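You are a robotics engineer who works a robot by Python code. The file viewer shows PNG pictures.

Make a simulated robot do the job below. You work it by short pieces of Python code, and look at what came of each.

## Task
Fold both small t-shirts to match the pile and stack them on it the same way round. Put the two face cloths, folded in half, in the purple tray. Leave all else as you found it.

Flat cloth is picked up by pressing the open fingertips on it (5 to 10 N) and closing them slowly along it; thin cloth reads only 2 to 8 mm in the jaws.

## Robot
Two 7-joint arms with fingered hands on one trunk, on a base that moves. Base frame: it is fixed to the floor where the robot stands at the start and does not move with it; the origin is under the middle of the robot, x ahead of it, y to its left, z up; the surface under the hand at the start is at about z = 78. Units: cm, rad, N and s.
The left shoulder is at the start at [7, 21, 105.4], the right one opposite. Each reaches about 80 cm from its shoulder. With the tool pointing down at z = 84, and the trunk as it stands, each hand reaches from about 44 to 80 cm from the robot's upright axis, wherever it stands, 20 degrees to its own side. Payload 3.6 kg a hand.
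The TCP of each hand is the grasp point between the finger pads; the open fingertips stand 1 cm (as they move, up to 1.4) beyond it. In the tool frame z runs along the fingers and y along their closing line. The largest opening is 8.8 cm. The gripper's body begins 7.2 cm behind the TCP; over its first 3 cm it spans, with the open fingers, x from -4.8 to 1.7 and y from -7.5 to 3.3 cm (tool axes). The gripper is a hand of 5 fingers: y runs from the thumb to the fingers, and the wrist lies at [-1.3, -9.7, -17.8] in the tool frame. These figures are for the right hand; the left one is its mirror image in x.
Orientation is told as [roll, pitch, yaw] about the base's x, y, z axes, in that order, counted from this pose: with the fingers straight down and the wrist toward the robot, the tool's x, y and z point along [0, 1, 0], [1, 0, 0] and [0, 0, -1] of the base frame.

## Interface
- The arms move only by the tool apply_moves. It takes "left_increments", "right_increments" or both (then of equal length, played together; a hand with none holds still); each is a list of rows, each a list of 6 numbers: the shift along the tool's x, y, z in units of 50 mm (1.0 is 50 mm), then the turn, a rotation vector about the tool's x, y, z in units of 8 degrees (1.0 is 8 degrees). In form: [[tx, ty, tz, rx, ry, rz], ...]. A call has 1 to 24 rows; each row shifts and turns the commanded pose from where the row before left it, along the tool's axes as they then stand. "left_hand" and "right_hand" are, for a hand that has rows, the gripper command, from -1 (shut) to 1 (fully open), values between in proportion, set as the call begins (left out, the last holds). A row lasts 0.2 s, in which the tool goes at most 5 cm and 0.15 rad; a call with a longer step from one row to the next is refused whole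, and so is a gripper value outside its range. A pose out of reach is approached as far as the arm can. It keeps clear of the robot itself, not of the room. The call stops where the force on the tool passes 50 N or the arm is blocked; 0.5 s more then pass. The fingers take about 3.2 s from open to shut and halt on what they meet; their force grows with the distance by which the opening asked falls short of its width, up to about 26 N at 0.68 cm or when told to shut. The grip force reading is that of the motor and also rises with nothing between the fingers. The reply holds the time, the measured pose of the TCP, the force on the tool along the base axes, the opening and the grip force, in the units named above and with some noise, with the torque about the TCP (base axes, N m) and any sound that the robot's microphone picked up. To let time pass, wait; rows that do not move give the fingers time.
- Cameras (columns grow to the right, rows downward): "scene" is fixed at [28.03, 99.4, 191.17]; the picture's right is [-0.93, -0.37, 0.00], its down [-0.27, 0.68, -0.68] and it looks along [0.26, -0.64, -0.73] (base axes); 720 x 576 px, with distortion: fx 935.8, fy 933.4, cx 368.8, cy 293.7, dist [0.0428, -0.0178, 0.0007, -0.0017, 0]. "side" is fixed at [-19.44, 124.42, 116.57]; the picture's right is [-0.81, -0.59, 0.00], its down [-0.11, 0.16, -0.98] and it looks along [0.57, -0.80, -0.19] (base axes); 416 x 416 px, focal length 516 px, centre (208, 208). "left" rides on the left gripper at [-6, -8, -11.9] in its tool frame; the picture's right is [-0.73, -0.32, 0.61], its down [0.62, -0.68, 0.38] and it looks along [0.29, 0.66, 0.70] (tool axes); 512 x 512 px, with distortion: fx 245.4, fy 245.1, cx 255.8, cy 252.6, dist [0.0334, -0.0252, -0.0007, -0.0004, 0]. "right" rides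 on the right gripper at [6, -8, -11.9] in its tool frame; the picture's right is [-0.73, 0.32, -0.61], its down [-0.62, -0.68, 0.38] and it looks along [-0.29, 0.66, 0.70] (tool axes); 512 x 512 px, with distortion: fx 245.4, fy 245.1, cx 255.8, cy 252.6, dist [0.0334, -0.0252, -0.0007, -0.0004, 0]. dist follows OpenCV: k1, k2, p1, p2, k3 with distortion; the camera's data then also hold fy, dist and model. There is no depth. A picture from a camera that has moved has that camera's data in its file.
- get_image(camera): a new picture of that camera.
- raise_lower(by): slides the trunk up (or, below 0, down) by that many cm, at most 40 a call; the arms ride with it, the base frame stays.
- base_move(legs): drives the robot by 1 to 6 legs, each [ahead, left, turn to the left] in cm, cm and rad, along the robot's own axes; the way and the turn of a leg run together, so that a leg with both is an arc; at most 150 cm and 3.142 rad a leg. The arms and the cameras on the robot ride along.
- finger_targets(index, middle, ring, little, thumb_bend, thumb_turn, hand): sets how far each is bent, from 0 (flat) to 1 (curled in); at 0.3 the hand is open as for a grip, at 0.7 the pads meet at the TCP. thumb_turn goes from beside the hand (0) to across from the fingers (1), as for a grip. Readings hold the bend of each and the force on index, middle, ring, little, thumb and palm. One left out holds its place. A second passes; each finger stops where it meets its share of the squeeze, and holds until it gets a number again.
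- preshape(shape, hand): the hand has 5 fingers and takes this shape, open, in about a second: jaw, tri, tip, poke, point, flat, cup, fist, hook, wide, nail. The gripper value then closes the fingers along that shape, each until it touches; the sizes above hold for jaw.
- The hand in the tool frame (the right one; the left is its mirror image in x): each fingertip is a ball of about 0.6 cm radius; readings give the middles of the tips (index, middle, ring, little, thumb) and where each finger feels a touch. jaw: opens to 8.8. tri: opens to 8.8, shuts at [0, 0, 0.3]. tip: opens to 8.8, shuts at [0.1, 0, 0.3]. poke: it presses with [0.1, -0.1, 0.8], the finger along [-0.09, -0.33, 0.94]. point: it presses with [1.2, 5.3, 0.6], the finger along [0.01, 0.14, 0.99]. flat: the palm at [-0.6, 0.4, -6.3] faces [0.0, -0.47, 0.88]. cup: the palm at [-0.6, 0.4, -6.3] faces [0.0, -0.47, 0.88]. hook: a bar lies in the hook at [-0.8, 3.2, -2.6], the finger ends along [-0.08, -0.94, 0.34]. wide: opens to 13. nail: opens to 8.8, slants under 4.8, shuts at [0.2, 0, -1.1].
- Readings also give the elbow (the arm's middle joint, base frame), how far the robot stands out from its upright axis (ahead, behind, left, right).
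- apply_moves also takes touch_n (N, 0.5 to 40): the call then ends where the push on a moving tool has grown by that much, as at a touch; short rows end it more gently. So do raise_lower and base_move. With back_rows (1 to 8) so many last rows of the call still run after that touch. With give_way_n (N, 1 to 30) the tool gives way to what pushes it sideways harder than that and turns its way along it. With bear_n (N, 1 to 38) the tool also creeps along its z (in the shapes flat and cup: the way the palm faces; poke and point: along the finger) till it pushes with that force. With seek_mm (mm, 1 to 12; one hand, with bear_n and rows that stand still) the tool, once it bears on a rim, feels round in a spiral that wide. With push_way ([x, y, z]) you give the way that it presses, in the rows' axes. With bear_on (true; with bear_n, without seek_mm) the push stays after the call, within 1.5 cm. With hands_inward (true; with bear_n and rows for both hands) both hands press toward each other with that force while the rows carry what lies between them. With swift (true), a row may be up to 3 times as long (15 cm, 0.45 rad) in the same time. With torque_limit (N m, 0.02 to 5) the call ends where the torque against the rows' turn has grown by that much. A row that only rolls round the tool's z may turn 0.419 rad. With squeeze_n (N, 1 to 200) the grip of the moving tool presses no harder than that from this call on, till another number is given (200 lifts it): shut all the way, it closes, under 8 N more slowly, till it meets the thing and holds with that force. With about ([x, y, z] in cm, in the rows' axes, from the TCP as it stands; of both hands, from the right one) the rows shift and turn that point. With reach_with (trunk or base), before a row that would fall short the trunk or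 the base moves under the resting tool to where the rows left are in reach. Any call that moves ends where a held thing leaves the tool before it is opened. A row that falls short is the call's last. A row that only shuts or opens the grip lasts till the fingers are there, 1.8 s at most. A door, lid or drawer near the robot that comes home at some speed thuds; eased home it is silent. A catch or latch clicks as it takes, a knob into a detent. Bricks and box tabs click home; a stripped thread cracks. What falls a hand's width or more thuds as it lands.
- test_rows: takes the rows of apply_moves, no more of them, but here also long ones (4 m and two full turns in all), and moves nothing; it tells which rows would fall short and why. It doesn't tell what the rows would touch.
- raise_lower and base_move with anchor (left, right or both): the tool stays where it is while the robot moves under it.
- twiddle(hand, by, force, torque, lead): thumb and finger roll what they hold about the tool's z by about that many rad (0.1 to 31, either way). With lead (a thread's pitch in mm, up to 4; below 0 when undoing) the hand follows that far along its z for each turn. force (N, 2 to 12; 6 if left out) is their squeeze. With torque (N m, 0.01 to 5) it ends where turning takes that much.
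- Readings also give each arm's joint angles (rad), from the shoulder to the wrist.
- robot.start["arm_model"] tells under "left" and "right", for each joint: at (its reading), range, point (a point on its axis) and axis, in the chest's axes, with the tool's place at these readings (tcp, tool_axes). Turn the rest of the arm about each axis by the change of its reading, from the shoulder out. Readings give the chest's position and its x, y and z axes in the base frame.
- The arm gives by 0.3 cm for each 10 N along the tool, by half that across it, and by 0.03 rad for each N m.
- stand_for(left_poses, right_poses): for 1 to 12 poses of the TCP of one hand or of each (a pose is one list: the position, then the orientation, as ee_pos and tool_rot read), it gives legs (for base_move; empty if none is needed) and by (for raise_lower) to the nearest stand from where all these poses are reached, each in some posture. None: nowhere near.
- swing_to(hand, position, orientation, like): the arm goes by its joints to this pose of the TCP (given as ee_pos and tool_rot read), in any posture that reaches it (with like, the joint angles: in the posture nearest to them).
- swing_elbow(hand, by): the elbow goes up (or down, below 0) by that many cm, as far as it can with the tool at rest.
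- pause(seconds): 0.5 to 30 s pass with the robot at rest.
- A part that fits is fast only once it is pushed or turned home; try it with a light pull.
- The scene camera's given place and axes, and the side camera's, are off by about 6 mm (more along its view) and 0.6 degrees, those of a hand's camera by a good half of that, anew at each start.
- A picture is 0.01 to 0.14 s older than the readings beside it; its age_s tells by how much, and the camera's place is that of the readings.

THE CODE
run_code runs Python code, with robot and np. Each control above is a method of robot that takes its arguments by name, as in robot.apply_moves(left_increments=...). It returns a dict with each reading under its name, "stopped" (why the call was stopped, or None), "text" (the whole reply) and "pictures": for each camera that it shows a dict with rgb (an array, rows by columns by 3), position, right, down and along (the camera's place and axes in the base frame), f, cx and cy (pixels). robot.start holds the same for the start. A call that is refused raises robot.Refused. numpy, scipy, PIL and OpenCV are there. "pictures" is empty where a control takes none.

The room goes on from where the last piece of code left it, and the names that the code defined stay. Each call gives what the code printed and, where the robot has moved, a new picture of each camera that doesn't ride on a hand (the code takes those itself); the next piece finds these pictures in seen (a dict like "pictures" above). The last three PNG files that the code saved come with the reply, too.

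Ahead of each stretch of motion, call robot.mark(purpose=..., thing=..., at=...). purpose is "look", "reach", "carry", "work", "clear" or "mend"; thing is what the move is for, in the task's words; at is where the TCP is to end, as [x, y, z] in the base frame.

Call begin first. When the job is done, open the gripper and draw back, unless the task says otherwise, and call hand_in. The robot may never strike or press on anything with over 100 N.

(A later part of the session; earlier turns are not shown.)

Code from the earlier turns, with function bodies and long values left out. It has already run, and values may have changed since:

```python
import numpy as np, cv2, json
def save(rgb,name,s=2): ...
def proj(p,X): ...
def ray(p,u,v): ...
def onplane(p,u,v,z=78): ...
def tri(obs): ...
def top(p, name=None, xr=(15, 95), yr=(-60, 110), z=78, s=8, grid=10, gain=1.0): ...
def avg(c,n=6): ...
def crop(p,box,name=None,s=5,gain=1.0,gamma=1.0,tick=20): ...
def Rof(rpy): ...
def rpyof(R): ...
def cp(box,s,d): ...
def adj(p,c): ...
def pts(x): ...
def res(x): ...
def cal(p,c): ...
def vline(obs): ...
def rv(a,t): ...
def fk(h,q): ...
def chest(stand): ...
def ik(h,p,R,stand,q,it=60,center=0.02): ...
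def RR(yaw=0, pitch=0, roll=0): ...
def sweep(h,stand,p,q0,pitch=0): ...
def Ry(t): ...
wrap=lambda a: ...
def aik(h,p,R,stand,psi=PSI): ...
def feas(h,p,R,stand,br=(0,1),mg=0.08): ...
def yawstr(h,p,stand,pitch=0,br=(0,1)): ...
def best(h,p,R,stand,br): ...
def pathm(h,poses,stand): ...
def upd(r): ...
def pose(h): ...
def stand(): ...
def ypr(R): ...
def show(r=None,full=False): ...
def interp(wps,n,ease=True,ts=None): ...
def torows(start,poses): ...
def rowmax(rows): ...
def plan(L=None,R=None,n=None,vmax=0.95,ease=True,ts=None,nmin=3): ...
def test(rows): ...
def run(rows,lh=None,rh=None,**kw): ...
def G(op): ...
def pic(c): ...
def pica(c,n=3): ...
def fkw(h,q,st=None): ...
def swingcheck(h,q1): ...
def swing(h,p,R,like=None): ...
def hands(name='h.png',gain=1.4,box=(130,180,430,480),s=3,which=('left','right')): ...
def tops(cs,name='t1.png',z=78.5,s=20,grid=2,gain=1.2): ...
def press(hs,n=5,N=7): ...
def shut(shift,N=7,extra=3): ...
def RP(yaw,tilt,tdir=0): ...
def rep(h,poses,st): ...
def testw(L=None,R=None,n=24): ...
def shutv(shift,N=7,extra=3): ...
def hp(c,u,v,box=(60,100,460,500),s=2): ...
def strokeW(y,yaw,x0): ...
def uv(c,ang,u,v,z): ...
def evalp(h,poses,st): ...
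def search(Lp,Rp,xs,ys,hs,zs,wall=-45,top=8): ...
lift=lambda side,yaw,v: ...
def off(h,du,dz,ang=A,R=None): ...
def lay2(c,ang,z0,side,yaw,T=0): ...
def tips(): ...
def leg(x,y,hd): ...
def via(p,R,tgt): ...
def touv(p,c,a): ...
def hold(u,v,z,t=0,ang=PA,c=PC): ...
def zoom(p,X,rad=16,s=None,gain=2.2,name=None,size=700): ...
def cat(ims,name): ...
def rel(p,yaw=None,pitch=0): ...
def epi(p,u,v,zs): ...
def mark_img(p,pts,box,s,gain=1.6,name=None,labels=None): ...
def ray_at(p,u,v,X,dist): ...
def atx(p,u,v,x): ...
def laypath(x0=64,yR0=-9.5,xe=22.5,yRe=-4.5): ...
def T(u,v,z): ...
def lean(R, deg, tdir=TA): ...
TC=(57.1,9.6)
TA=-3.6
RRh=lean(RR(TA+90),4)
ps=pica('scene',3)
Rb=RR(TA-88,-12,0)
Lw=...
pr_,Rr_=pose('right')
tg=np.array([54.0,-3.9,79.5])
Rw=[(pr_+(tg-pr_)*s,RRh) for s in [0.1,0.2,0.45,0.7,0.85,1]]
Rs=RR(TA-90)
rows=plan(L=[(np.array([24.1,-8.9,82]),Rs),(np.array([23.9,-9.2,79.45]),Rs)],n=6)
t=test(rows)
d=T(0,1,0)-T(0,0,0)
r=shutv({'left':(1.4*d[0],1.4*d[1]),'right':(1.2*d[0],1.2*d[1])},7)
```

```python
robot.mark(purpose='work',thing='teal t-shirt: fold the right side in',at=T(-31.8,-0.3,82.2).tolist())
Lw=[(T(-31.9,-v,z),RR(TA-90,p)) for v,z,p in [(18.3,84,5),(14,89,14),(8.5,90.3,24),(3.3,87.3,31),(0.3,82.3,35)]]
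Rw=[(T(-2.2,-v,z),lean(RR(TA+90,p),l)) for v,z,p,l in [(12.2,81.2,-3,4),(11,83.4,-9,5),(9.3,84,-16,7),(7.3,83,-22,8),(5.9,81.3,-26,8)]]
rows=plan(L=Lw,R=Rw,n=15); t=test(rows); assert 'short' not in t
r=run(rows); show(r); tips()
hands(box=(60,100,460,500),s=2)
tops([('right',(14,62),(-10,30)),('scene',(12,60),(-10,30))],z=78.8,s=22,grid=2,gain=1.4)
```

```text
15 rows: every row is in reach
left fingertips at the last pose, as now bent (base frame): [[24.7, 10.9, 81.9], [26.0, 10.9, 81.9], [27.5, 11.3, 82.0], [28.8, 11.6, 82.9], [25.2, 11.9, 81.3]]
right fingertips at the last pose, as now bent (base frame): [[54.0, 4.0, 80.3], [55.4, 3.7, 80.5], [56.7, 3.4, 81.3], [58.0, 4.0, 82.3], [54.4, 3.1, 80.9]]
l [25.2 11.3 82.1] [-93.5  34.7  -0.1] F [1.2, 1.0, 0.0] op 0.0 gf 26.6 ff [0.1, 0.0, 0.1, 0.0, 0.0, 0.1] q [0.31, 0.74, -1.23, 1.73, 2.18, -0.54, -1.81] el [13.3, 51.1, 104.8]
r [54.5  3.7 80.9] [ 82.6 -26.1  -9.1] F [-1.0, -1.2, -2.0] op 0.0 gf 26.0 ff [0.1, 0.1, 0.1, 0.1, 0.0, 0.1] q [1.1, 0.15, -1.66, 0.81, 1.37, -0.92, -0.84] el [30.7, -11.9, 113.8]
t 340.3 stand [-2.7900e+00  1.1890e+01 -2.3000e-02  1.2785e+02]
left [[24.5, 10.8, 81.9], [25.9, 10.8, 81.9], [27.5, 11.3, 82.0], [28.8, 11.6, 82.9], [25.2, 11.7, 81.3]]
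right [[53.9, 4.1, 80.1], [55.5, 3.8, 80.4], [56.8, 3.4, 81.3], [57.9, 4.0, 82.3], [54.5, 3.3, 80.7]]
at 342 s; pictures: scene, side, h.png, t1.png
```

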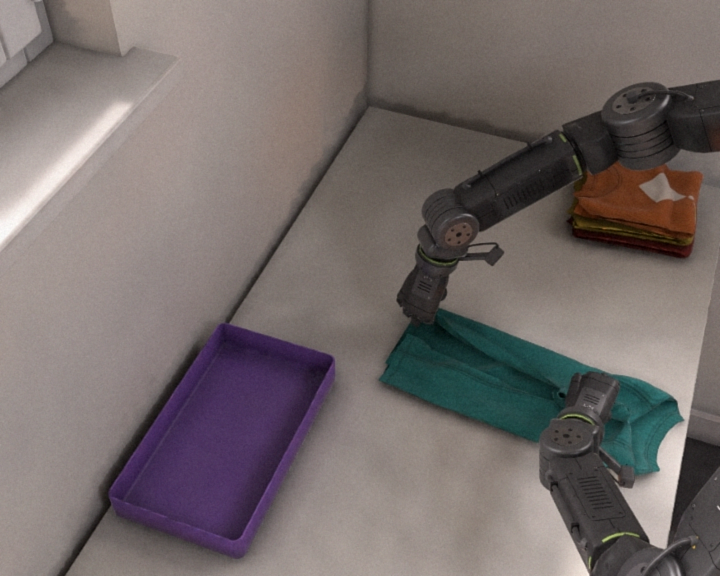

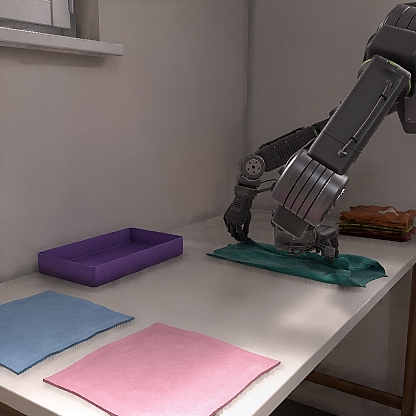

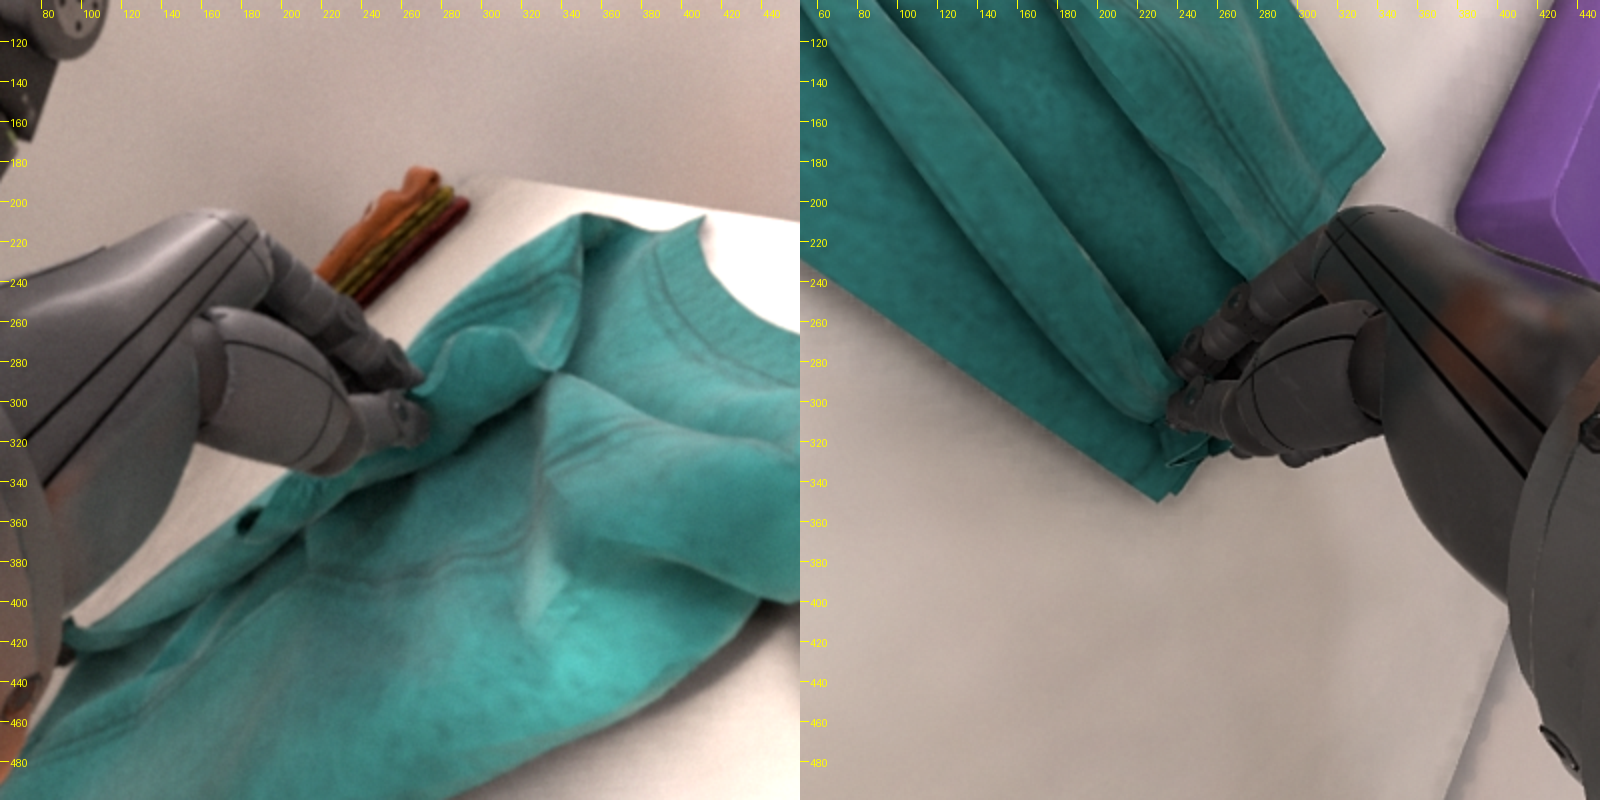

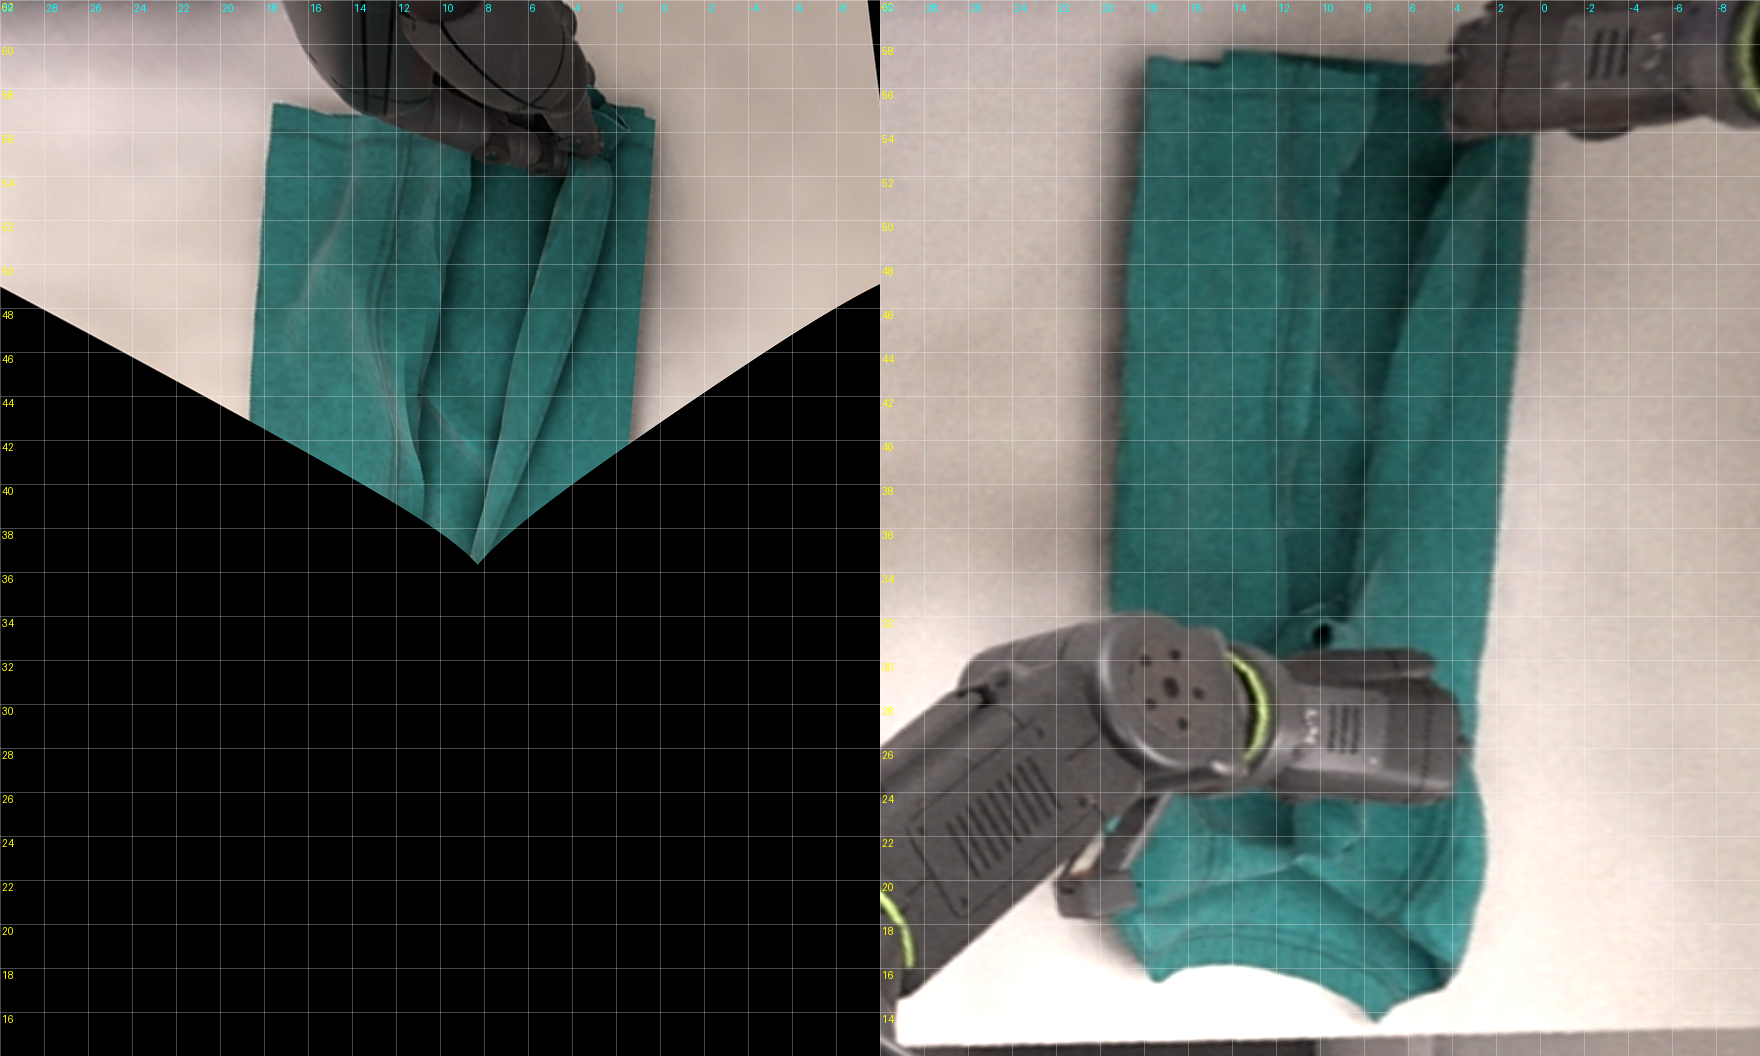

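```python
robot.mark(purpose='work',thing='teal t-shirt: let go and brush the folded side flat',at=[26,22,84])
Lw=[(np.array([25.2,10.9,82.3]),RR(TA-90,22)),(np.array([25.1,10.6,82.0]),RR(TA-90,0)),(np.array([25.1,11.2,81.2]),RR(TA-90,-10)),(np.array([25.4,16,81.1]),RR(TA-90,-12)),(np.array([25.7,20.5,81.1]),RR(TA-90,-12)),(np.array([25.5,22.5,85]),RR(TA-85,-8))]
Rw=[(T(-2.2,-6.0,81.1),lean(RR(TA+90,-18),7)),(T(-2.2,-6.2,80.9),lean(RR(TA+90,-3),6)),(T(-2.2,-5.6,80.4),lean(RR(TA+90,6),6)),(T(-2.2,-2.6,80.3),lean(RR(TA+90,10),7)),(T(-2.2,0.6,80.5),lean(RR(TA+90,10),8)),(T(-3.5,1.5,84.5),lean(RR(TA+85,6),8))]
rows=plan(L=Lw,R=Rw,n=21,ts=[0,0.18,0.36,0.47,0.65,0.83,1]); t=test(rows); assert 'short' not in t
r=run(rows,lh=G(4.4),rh=G(3.0)); show(r); tips()
hands(box=(60,100,460,500),s=2)
tops([('left',(12,60),(-10,30)),('scene',(12,60),(-10,30))],z=78.8,s=22,grid=2,gain=1.4)
```

```text
21 rows: every row is in reach
left fingertips at the last pose, as now bent (base frame): [[24.9, 22.2, 84.5], [26.3, 22.4, 84.5], [27.8, 22.8, 85.0], [29.1, 22.5, 85.9], [25.5, 23.3, 84.7]]
right fingertips at the last pose, as now bent (base frame): [[53.3, 12.1, 84.0], [54.8, 11.6, 84.2], [56.0, 10.8, 84.8], [57.2, 10.8, 86.0], [53.8, 11.1, 84.2]]
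l [25.5 22.5 85. ] [-88.7  -7.5  -0.1] F [-0.1, -0.1, -0.2] op 4.39 gf 0.0 ff [0.0, 0.0, 0.1, 0.1, 0.0, 0.0] q [0.83, 0.98, -1.66, 2.19, 0.91, -0.77, -0.23] el [19.1, 56.1, 114.4]
r [53.8 11.3 84.5] [81.9  6.5 -7.6] F [0.5, 0.7, -0.1] op 3.06 gf 0.0 ff [0.0, 0.1, 0.1, 0.0, 0.0, 0.0] q [0.98, 0.3, -1.41, 1.01, 1.72, -0.67, -1.13] el [28.5, -16.2, 111.4]
t 346.4 stand [-2.7800e+00  1.1910e+01 -2.3000e-02  1.2785e+02]
left [[25.1, 19.8, 84.4], [26.5, 19.8, 84.3], [27.9, 19.8, 84.6], [29.1, 19.5, 85.6], [25.4, 25.5, 85.2]]
right [[53.6, 13.5, 84.4], [55.0, 13.3, 84.5], [56.3, 13.0, 85.1], [57.5, 13.0, 86.2], [53.4, 9.2, 84.1]]
at 346 s; pictures: scene, side, h.png, t1.png
```

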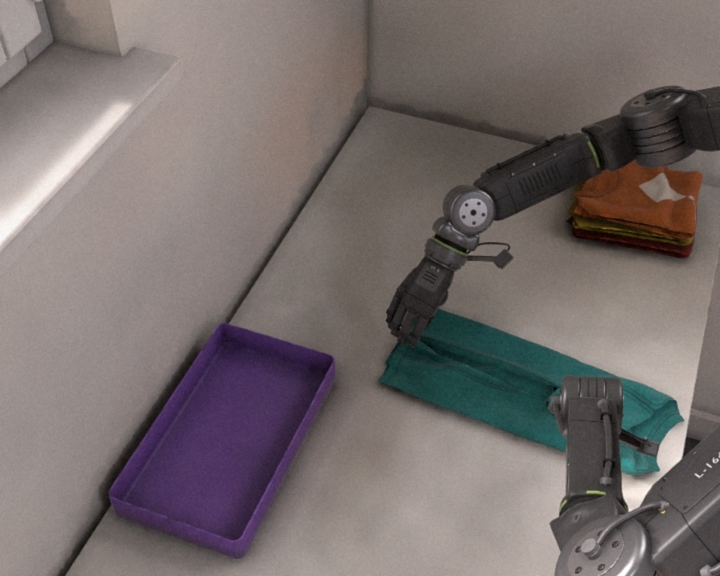

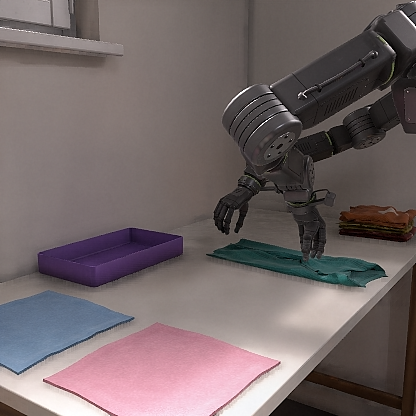

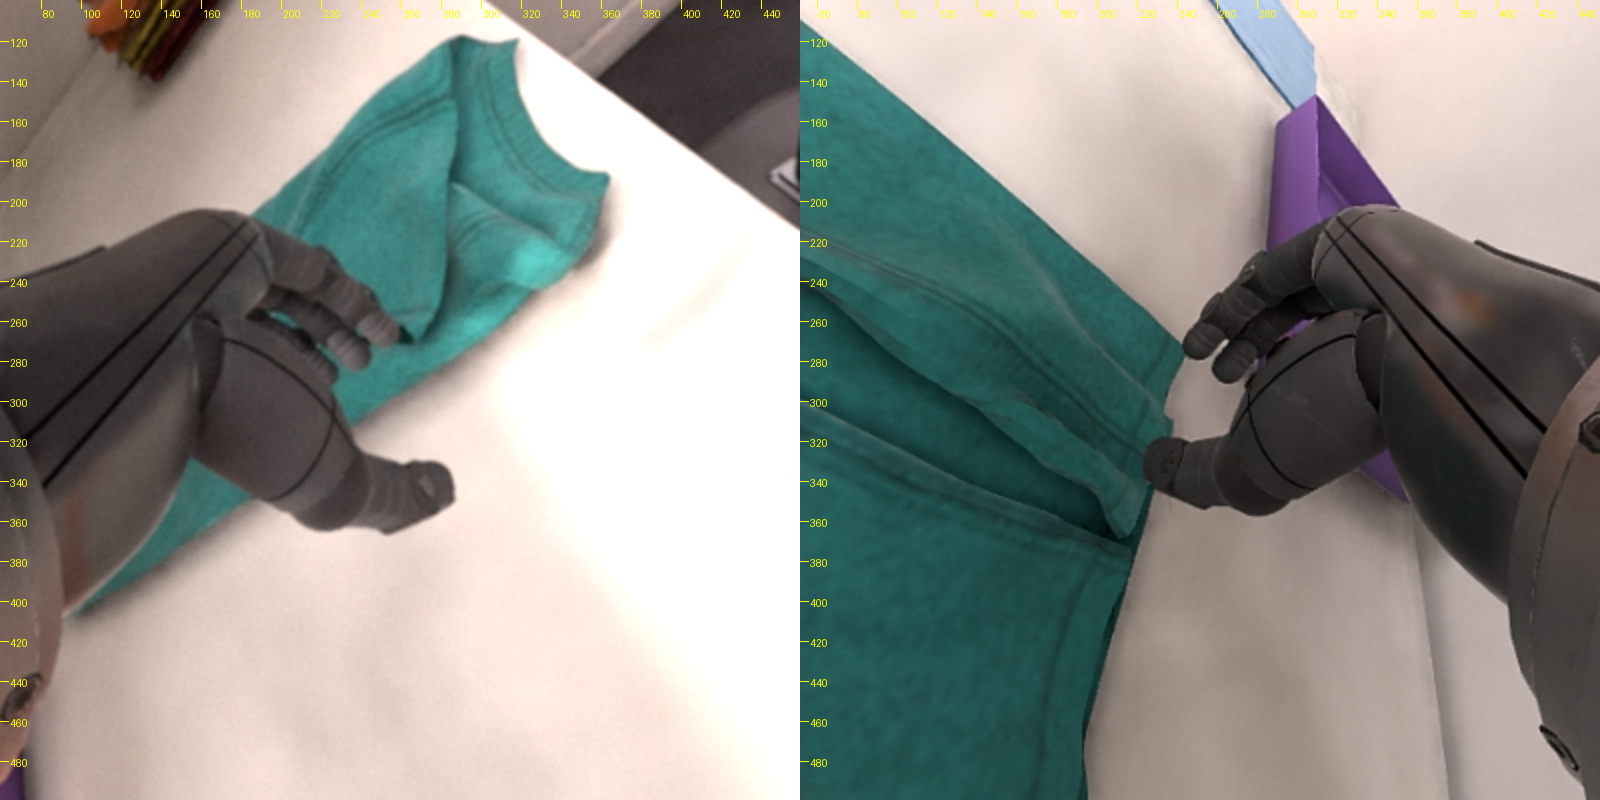

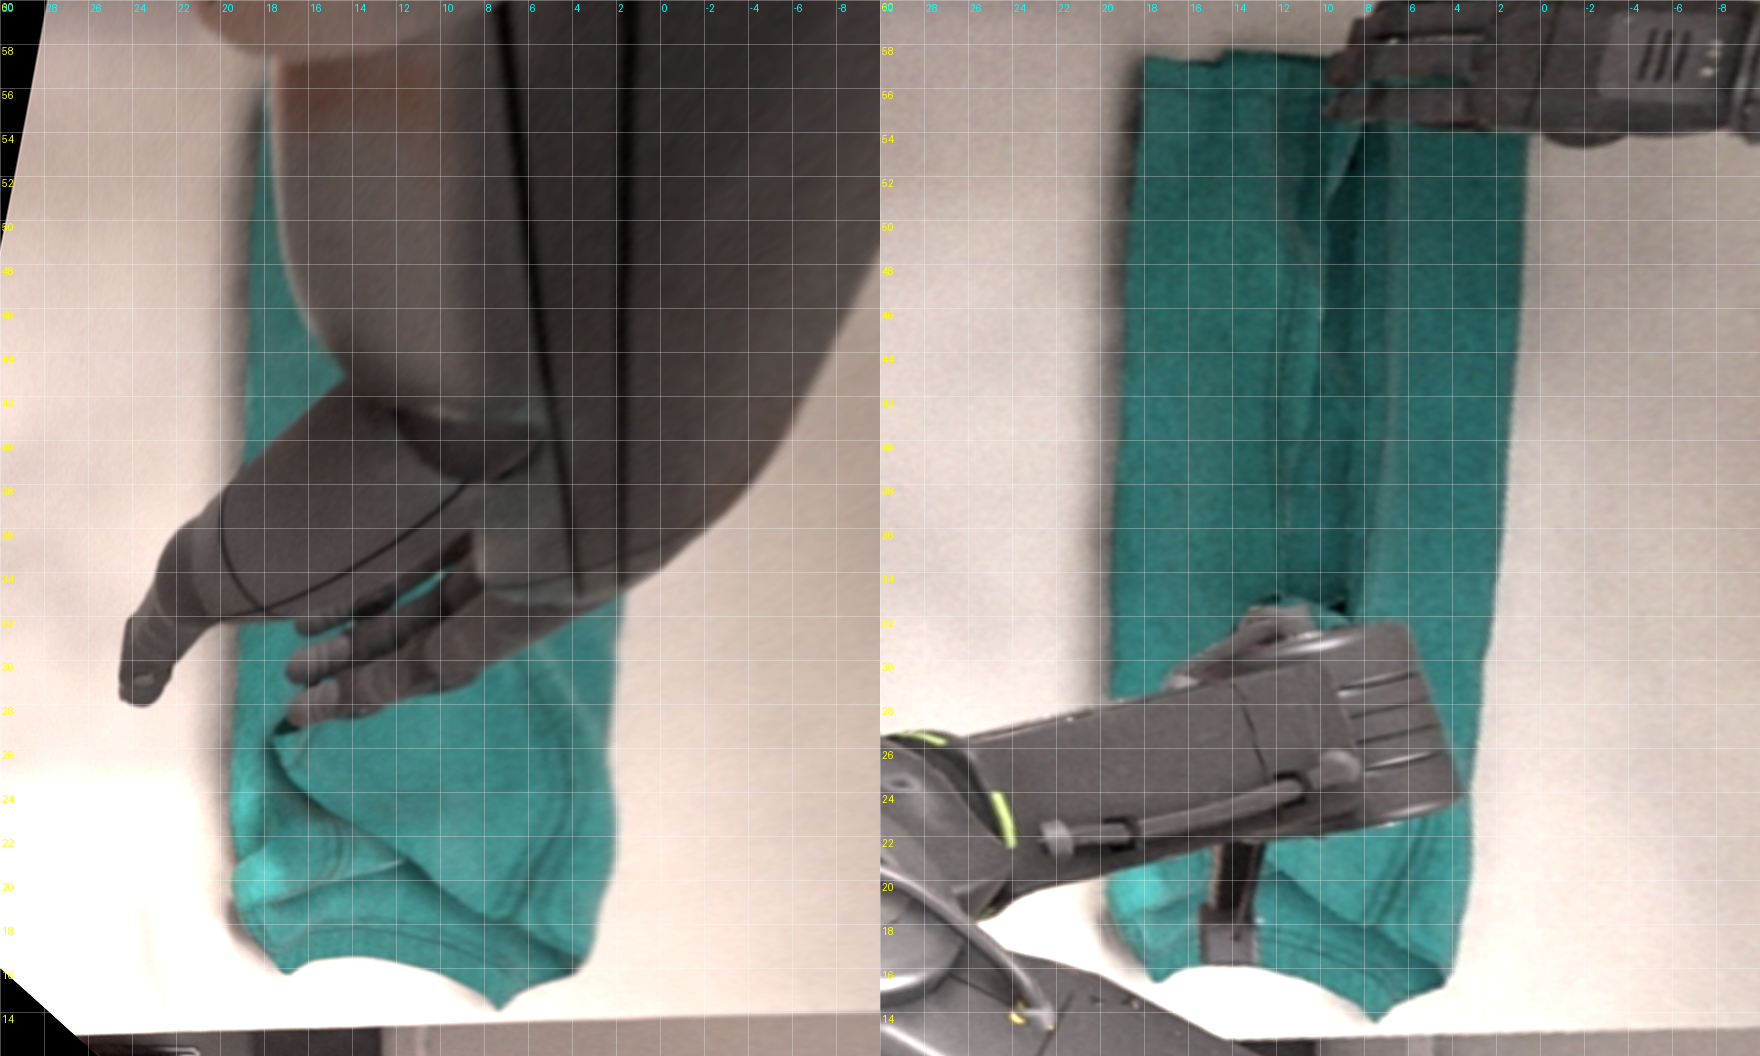

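```python
def halfpath(yw,pL,pR,ue=(-7.1,-7.4),tilt=-28):
    out=[]
    for (u0,v0),s,e in [(pL,-1,ue[0]),(pR,1,ue[1])]:
        W=[]
        for f,z,tp in [(0.0,79.3,0),(0.04,83.5,0.05),(0.2,88.3,0.2),(0.48,90.8,0.45),(0.76,88.8,0.75),(0.94,85,0.93),(1,81.9,1)]:
            W.append((T(u0+(e-u0)*f,v0,z),RP(TA+s*yw,tilt*tp,TA)))
        out.append(W)
    return out
print(RP(0,20,0)[:,2])
for yw in [25,33]:
    L,R=halfpath(yw,(-36.2,4.9),(-37,-5.2))
    for st in [stand(),(-7,12,-0.023,127.85),(-7,12,-0.023,131),(-3,12,-0.023,132),(-10,12,-0.023,127.85)]:
        print(yw,st); print('  ',rep('left',L,st)); print('  ',rep('right',R,st))
```

```text
[ 0.34202014  0.         -0.93969262]
25 (-2.78, 11.91, -0.023, 127.85)
   ['0.37 e[-13, 34, 103]', '0.23 e[-13, 32, 102]', '0.18 e[28, 49, 116]', '0.39 e[30, 49, 120]', '0.60 e[32, 45, 121]', '0.62 e[33, 40, 119]', '0.62 e[33, 37, 116]']
   ['0.37 e[-14, -12, 102]', '0.23 e[-14, -10, 102]', '0.15 e[31, -20, 122]', '0.35 e[28, -26, 120]', '0.58 e[30, -24, 122]', '0.63 e[31, -20, 119]', '0.64 e[31, -17, 117]']
25 (-7, 12, -0.023, 127.85)
   ['0.42 e[-13, 34, 100]', '0.30 e[-13, 30, 100]', '0.28 e[25, 49, 118]', '0.53 e[27, 47, 123]', '0.62 e[28, 43, 121]', '0.59 e[29, 37, 118]', '0.46 e[28, 31, 114]']
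   ['0.42 e[-15, -9, 101]', '0.29 e[-16, -5, 101]', '0.25 e[27, -22, 122]', '0.48 e[25, -25, 123]', '0.61 e[26, -22, 121]', '0.61 e[28, -17, 118]', '0.57 e[27, -12, 116]']
25 (-7, 12, -0.023, 131)
   ['0.54 e[-12, 36, 103]', '0.41 e[-12, 33, 103]', '0.36 e[26, 47, 122]', '0.54 e[27, 47, 124]', '0.64 e[28, 42, 122]', '0.58 e[28, 35, 118]', 'far']
   ['0.53 e[-13, -14, 103]', '0.39 e[-15, -8, 104]', '0.29 e[25, -23, 121]', '0.52 e[25, -24, 124]', '0.64 e[26, -21, 123]', '0.65 e[27, -15, 119]', '0.44 e[25, -9, 114]']
25 (-3, 12, -0.023, 132)
   ['0.53 e[-11, 36, 106]', '0.38 e[-12, 32, 106]', '0.27 e[29, 47, 120]', '0.48 e[30, 47, 124]', '0.60 e[32, 44, 123]', '0.65 e[32, 38, 120]', '0.55 e[31, 34, 116]']
   ['0.53 e[-12, -14, 106]', '0.38 e[-14, -10, 106]', '0.21 e[-10, -3, 105]', '0.45 e[29, -25, 124]', '0.60 e[30, -23, 123]', '0.65 e[30, -18, 120]', '0.64 e[30, -14, 117]']
25 (-10, 12, -0.023, 127.85)
   ['0.45 e[-14, 34, 99]', '0.29 e[21, 48, 115]', '0.36 e[22, 49, 119]', '0.57 e[24, 47, 123]', '0.62 e[26, 41, 121]', '0.52 e[26, 33, 117]', 'far']
   ['0.46 e[-15, -11, 99]', '0.30 e[-16, -5, 100]', '0.32 e[22, -24, 120]', '0.52 e[22, -25, 123]', '0.61 e[24, -20, 121]', '0.59 e[25, -13, 119]', 'far']
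33 (-2.78, 11.91, -0.023, 127.85)
   ['0.36 e[-13, 32, 103]', '0.23 e[-13, 30, 102]', '0.19 e[17, 52, 107]', '0.41 e[28, 50, 118]', '0.63 e[32, 45, 121]', '0.65 e[33, 40, 118]', '0.63 e[33, 37, 116]']
   ['0.36 e[-14, -11, 103]', '0.22 e[-14, -8, 103]', '0.16 e[20, -29, 111]', '0.36 e[26, -28, 118]', '0.62 e[30, -24, 121]', '0.67 e[31, -20, 119]', '0.66 e[31, -17, 116]']
33 (-7, 12, -0.023, 127.85)
   ['0.42 e[-12, 35, 100]', '0.30 e[-2, 46, 100]', '0.29 e[17, 52, 110]', '0.56 e[25, 49, 120]', '0.66 e[28, 43, 121]', '0.60 e[29, 37, 118]', '0.32 e[27, 29, 113]']
   ['0.41 e[-16, -8, 101]', '0.29 e[-15, -6, 101]', '0.26 e[20, -28, 114]', '0.50 e[23, -27, 120]', '0.65 e[26, -22, 121]', '0.63 e[27, -17, 118]', '0.55 e[27, -12, 115]']
33 (-7, 12, -0.023, 131)
   ['0.54 e[-11, 37, 103]', '0.41 e[-3, 46, 103]', '0.38 e[19, 51, 114]', '0.61 e[25, 48, 122]', '0.65 e[28, 42, 122]', '0.58 e[28, 35, 118]', 'far']
   ['0.53 e[-13, -13, 103]', '0.39 e[-14, -9, 103]', '0.35 e[21, -27, 118]', '0.57 e[23, -26, 122]', '0.65 e[25, -22, 121]', '0.66 e[27, -15, 119]', '0.21 e[25, -5, 115]']
33 (-3, 12, -0.023, 132)
   ['0.53 e[-11, 37, 105]', '0.38 e[-12, 33, 106]', '0.31 e[18, 52, 112]', '0.51 e[27, 49, 120]', '0.66 e[31, 45, 121]', '0.66 e[32, 38, 120]', '0.54 e[30, 34, 116]']
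   ['0.52 e[-12, -13, 106]', '0.37 e[-14, -8, 106]', '0.29 e[25, -26, 118]', '0.47 e[25, -27, 120]', '0.65 e[28, -24, 121]', '0.67 e[30, -18, 120]', '0.64 e[30, -14, 117]']
33 (-10, 12, -0.023, 127.85)
   ['0.47 e[3, 50, 103]', '0.37 e[10, 52, 107]', '0.37 e[18, 51, 114]', '0.60 e[24, 47, 122]', '0.66 e[26, 42, 121]', '0.49 e[26, 32, 116]', 'far']
   ['0.45 e[-15, -10, 99]', '0.30 e[20, -24, 115]', '0.34 e[18, -27, 116]', '0.59 e[22, -25, 122]', '0.67 e[24, -21, 121]', '0.59 e[25, -13, 118]', 'far']
at 346 s; pictures: none, as the robot has not moved
```

```python
robot.mark(purpose='reach',thing='teal t-shirt: both shoulders',at=T(-36.2,4.9,79.4).tolist())
r=robot.raise_lower(by=4); upd(r); show(r)
yw=30
L,R=halfpath(yw,(-36.2,5.0),(-37,-5.3))
Lw=[(T(-34,9,87),RR(-58,0)),(T(-36.4,5.2,84.5),RR(TA-yw))]
Rw=[(T(-20,-5,89),RR(55,0)),(T(-37.2,-5.5,84.5),RR(TA+yw))]
print(testw(Lw+L,Rw+R,24)[:500])
rows=plan(L=Lw,R=Rw,n=14); t=test(rows)
```

```text
l [25.5 22.5 88.8] [-88.7  -7.6  -0.2] F [-0.3, -0.2, -0.4] op 4.39 gf 0.1 ff [0.1, 0.0, 0.0, 0.0, 0.0, 0.0] q [0.83, 0.97, -1.67, 2.18, 0.91, -0.77, -0.23] el [19.3, 56.1, 118.4]
r [53.7 11.3 88.5] [82.   6.5 -7.6] F [0.8, 0.2, -0.8] op 3.06 gf 0.0 ff [0.0, 0.1, 0.0, 0.1, 0.0, 0.1] q [0.98, 0.3, -1.42, 1.01, 1.74, -0.66, -1.14] el [28.6, -16.2, 115.5]
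t 347.5 stand [-2.7900e+00  1.1900e+01 -2.3000e-02  1.3187e+02]
every row is in reach
every row is in reach
left fingertips at the last pose, as now bent (base frame): [[52.1, 13.2, 80.8], [52.7, 14.4, 80.5], [53.6, 15.5, 80.4], [54.8, 16.4, 80.9], [48.2, 16.7, 83.1]]
right fingertips at the last pose, as now bent (base frame): [[50.8, 6.2, 80.9], [51.3, 4.9, 80.6], [52.0, 3.7, 80.6], [53.1, 2.6, 81.1], [47.6, 3.8, 82.6]]
14 rows: every row is in reach
left fingertips at the last pose, as now bent (base frame): [[23.2, 15.1, 84.3], [24.0, 16.3, 84.3], [24.8, 17.4, 84.6], [25.6, 18.3, 85.6], [18.7, 18.7, 84.4]]
right fingertips at the last pose, as now bent (base frame): [[21.3, 7.8, 84.1], [22.0, 6.6, 84.1], [22.6, 5.3, 84.4], [23.3, 4.2, 85.4], [17.7, 5.5, 84.2]]
at 347 s; pictures: scene, side
```

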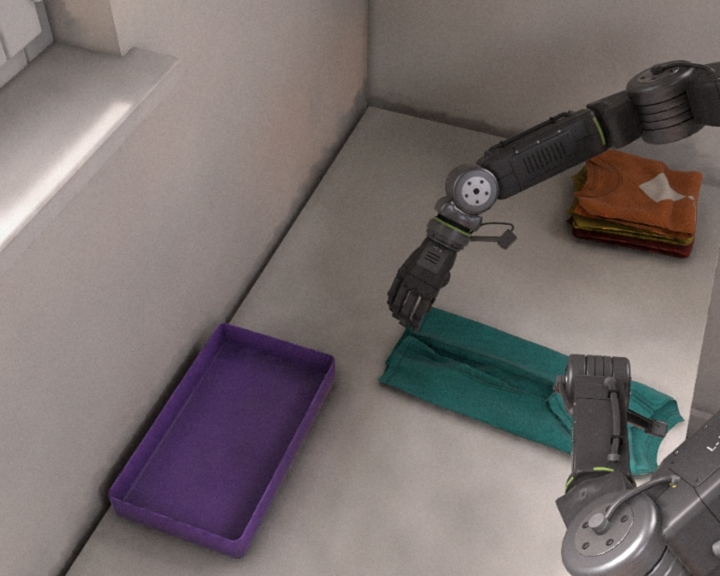

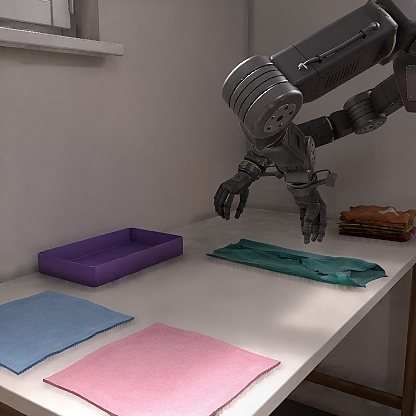

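```python
r=run(rows,lh=G(4.6),rh=G(4.6)); show(r); tips()
hands(box=(110,110,460,460),s=2)
tops([('left',(10,34),(0,24)),('right',(10,34),(0,24))],z=79.0,s=36,grid=2,gain=1.4)
```

```text
l [21.2 17.  84.6] [-33.5  -0.1   0.3] F [-0.2, 0.7, 0.1] op 4.52 gf 0.1 ff [0.0, 0.0, 0.0, 0.1, 0.1, 0.1] q [0.06, 0.74, -1.29, 2.2, -0.26, -1.06, 0.93] el [7.1, 51.4, 107.5]
r [19.6  6.4 84.4] [26.4  0.2 -0. ] F [0.8, 0.4, -0.1] op 4.49 gf 0.0 ff [0.0, 0.0, 0.0, 0.0, 0.0, 0.0] q [0.12, 0.72, -1.42, 2.19, -0.36, -1.15, 1.1] el [6.3, -27.5, 107.2]
t 351.4 stand [-3.0200e+00  1.1820e+01 -2.3000e-02  1.3189e+02]
left [[23.3, 15.0, 84.2], [24.0, 16.2, 84.3], [24.9, 17.3, 84.5], [25.7, 18.2, 85.6], [18.7, 18.7, 84.4]]
right [[21.9, 8.0, 84.0], [22.6, 6.8, 84.1], [23.3, 5.6, 84.4], [24.0, 4.5, 85.4], [17.0, 5.0, 84.2]]
at 351 s; pictures: scene, side, h.png, t1.png
```

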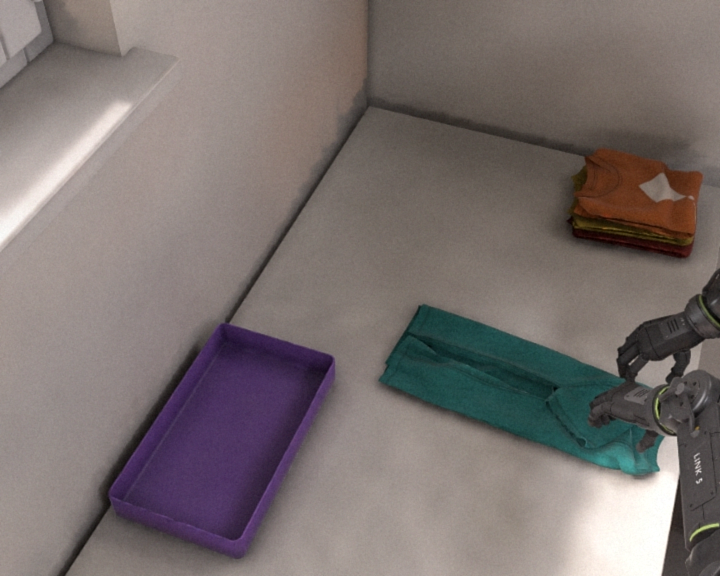

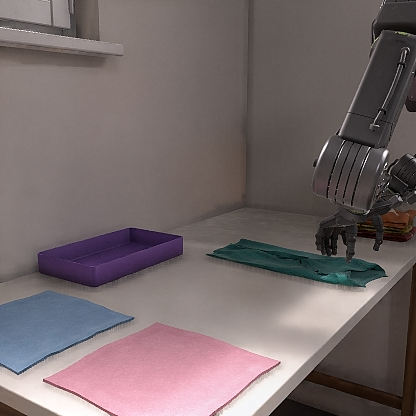

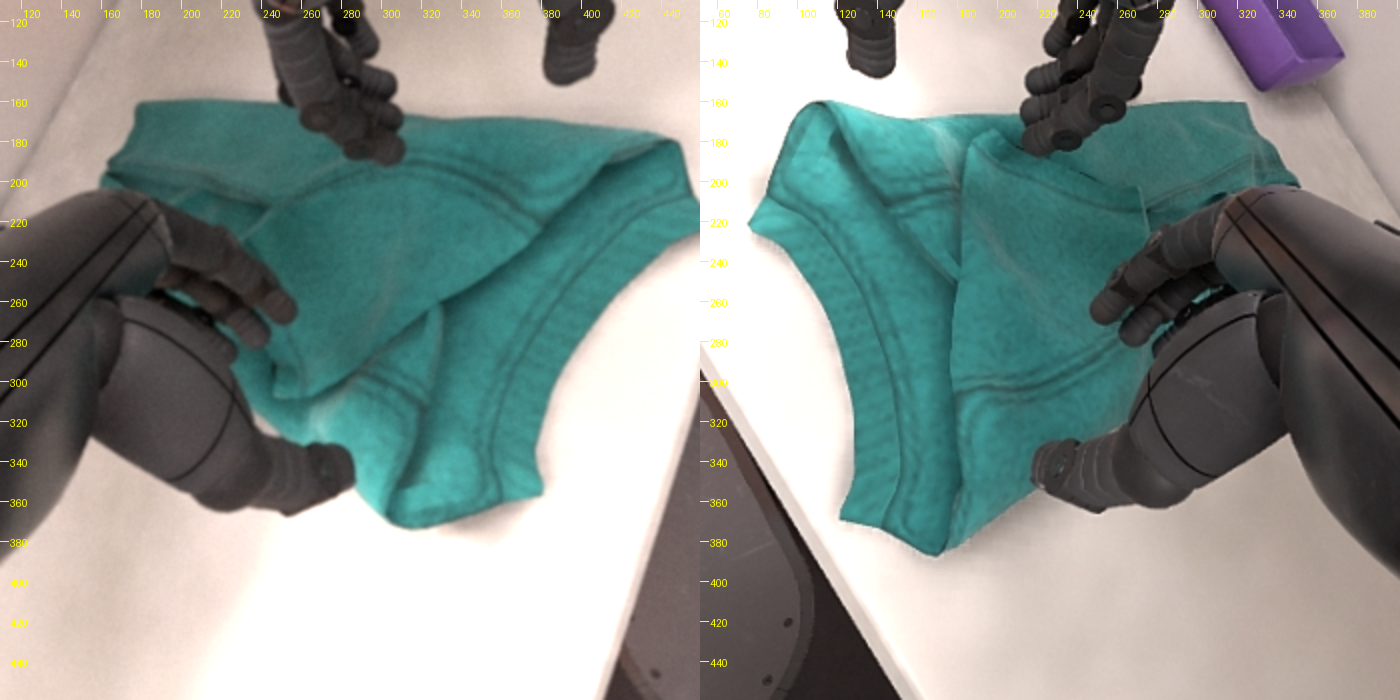

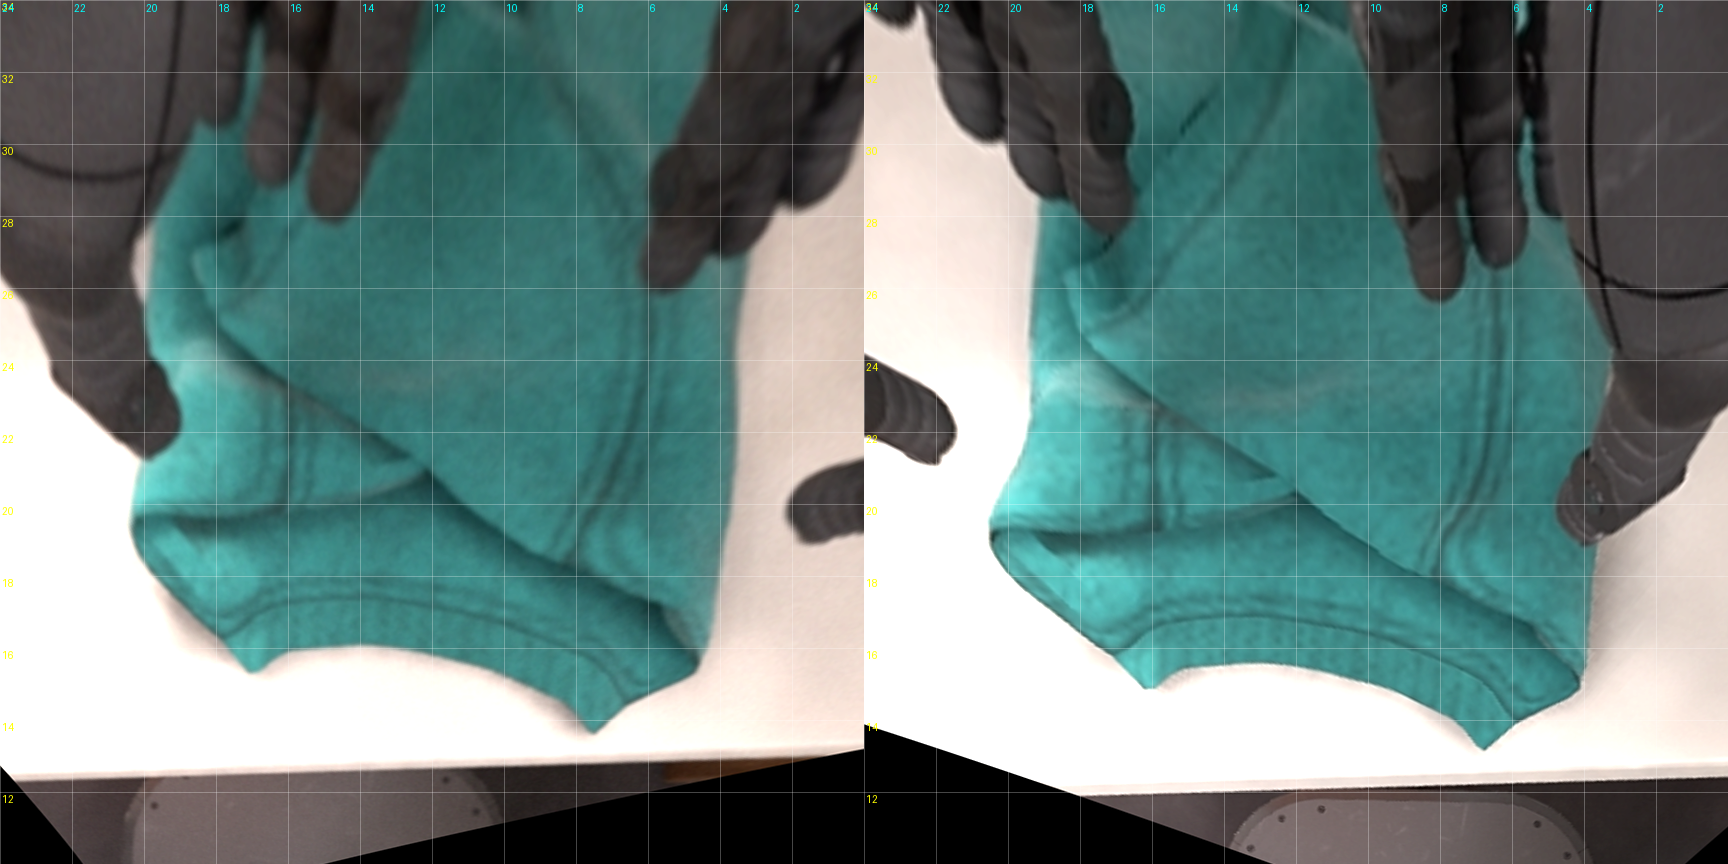

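```python
rows=plan(L=[(np.array([20.8,16.4,79.9]),RR(TA-yw))],R=[(np.array([19.2,6.6,79.8]),RR(TA+yw))],n=5); t=test(rows); assert 'short' not in t
r=run(rows)
r=press(['left','right'],n=6,N=7); show(r); tips()
dl=1.3*np.array([np.cos(np.radians(TA-yw)),np.sin(np.radians(TA-yw))]); dr=1.3*np.array([np.cos(np.radians(TA+yw)),np.sin(np.radians(TA+yw))])
r=shutv({'left':(dl[0],dl[1]*0.5),'right':(dr[0],dr[1]*0.5)},7); show(r); tips()
hands(box=(130,150,430,450))
print(touv(pose('left')[0],TC,TA),touv(pose('right')[0],TC,TA))
```

```text
5 rows: every row is in reach
left fingertips at the last pose, as now bent (base frame): [[22.9, 14.4, 79.6], [23.6, 15.7, 79.6], [24.5, 16.8, 79.9], [25.3, 17.7, 80.9], [18.3, 18.1, 79.7]]
right fingertips at the last pose, as now bent (base frame): [[21.6, 8.4, 79.4], [22.3, 7.2, 79.5], [22.9, 5.9, 79.8], [23.6, 4.8, 80.8], [16.7, 5.4, 79.7]]
l [20.8 16.4 79.4] [-33.5   0.5   0. ] F [-0.5, 1.0, 5.3] op 4.52 gf 0.0 ff [0.1, 0.0, 0.1, 0.0, 0.0, 0.0] q [0.04, 0.68, -1.31, 2.0, -0.35, -0.92, 1.0] el [6.4, 49.8, 106.3]
r [19.2  6.7 79.3] [26.3  0.2 -0. ] F [0.8, -0.2, 6.6] op 4.56 gf 0.0 ff [0.1, 0.0, 0.0, 0.0, 0.0, 0.0] q [0.08, 0.66, -1.42, 2.0, -0.43, -1.02, 1.16] el [5.5, -26.1, 106.1]
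t 354.6 stand [-3.1200e+00  1.1820e+01 -2.3000e-02  1.3186e+02]
left [[23.0, 14.4, 79.1], [23.6, 15.6, 79.2], [24.5, 16.7, 79.4], [25.3, 17.6, 80.5], [18.3, 18.0, 79.2]]
right [[21.6, 8.4, 79.0], [22.1, 7.1, 79.0], [22.9, 5.9, 79.4], [23.6, 4.8, 80.3], [16.6, 5.4, 79.2]]
l [21.9 16.  79.4] [-33.5   0.5  -0.1] F [0.5, 0.0, 8.0] op 0.0 gf 25.9 ff [0.0, 0.0, 0.0, 0.0, 0.0, 0.1] q [0.06, 0.67, -1.3, 1.99, -0.32, -0.92, 0.98] el [7.0, 49.4, 106.1]
r [20.4  7.  79.4] [26.4 -0.   0. ] F [0.9, 1.1, 5.2] op 0.0 gf 25.8 ff [0.0, 0.0, 0.1, 0.0, 0.0, 0.1] q [0.1, 0.65, -1.41, 1.99, -0.39, -1.02, 1.14] el [6.2, -25.7, 105.9]
t 357.5 stand [-3.0800e+00  1.1850e+01 -2.2000e-02  1.3186e+02]
left [[22.4, 15.1, 79.2], [23.0, 16.1, 79.0], [23.3, 17.8, 79.4], [24.2, 18.9, 80.5], [21.6, 16.1, 79.1]]
right [[20.7, 7.7, 79.0], [21.3, 6.8, 79.1], [21.3, 4.9, 79.3], [22.0, 3.8, 80.3], [19.8, 6.8, 79.0]]
[-35.54   4.19] [-36.46  -4.92]
at 358 s; pictures: scene, side, h.png
```

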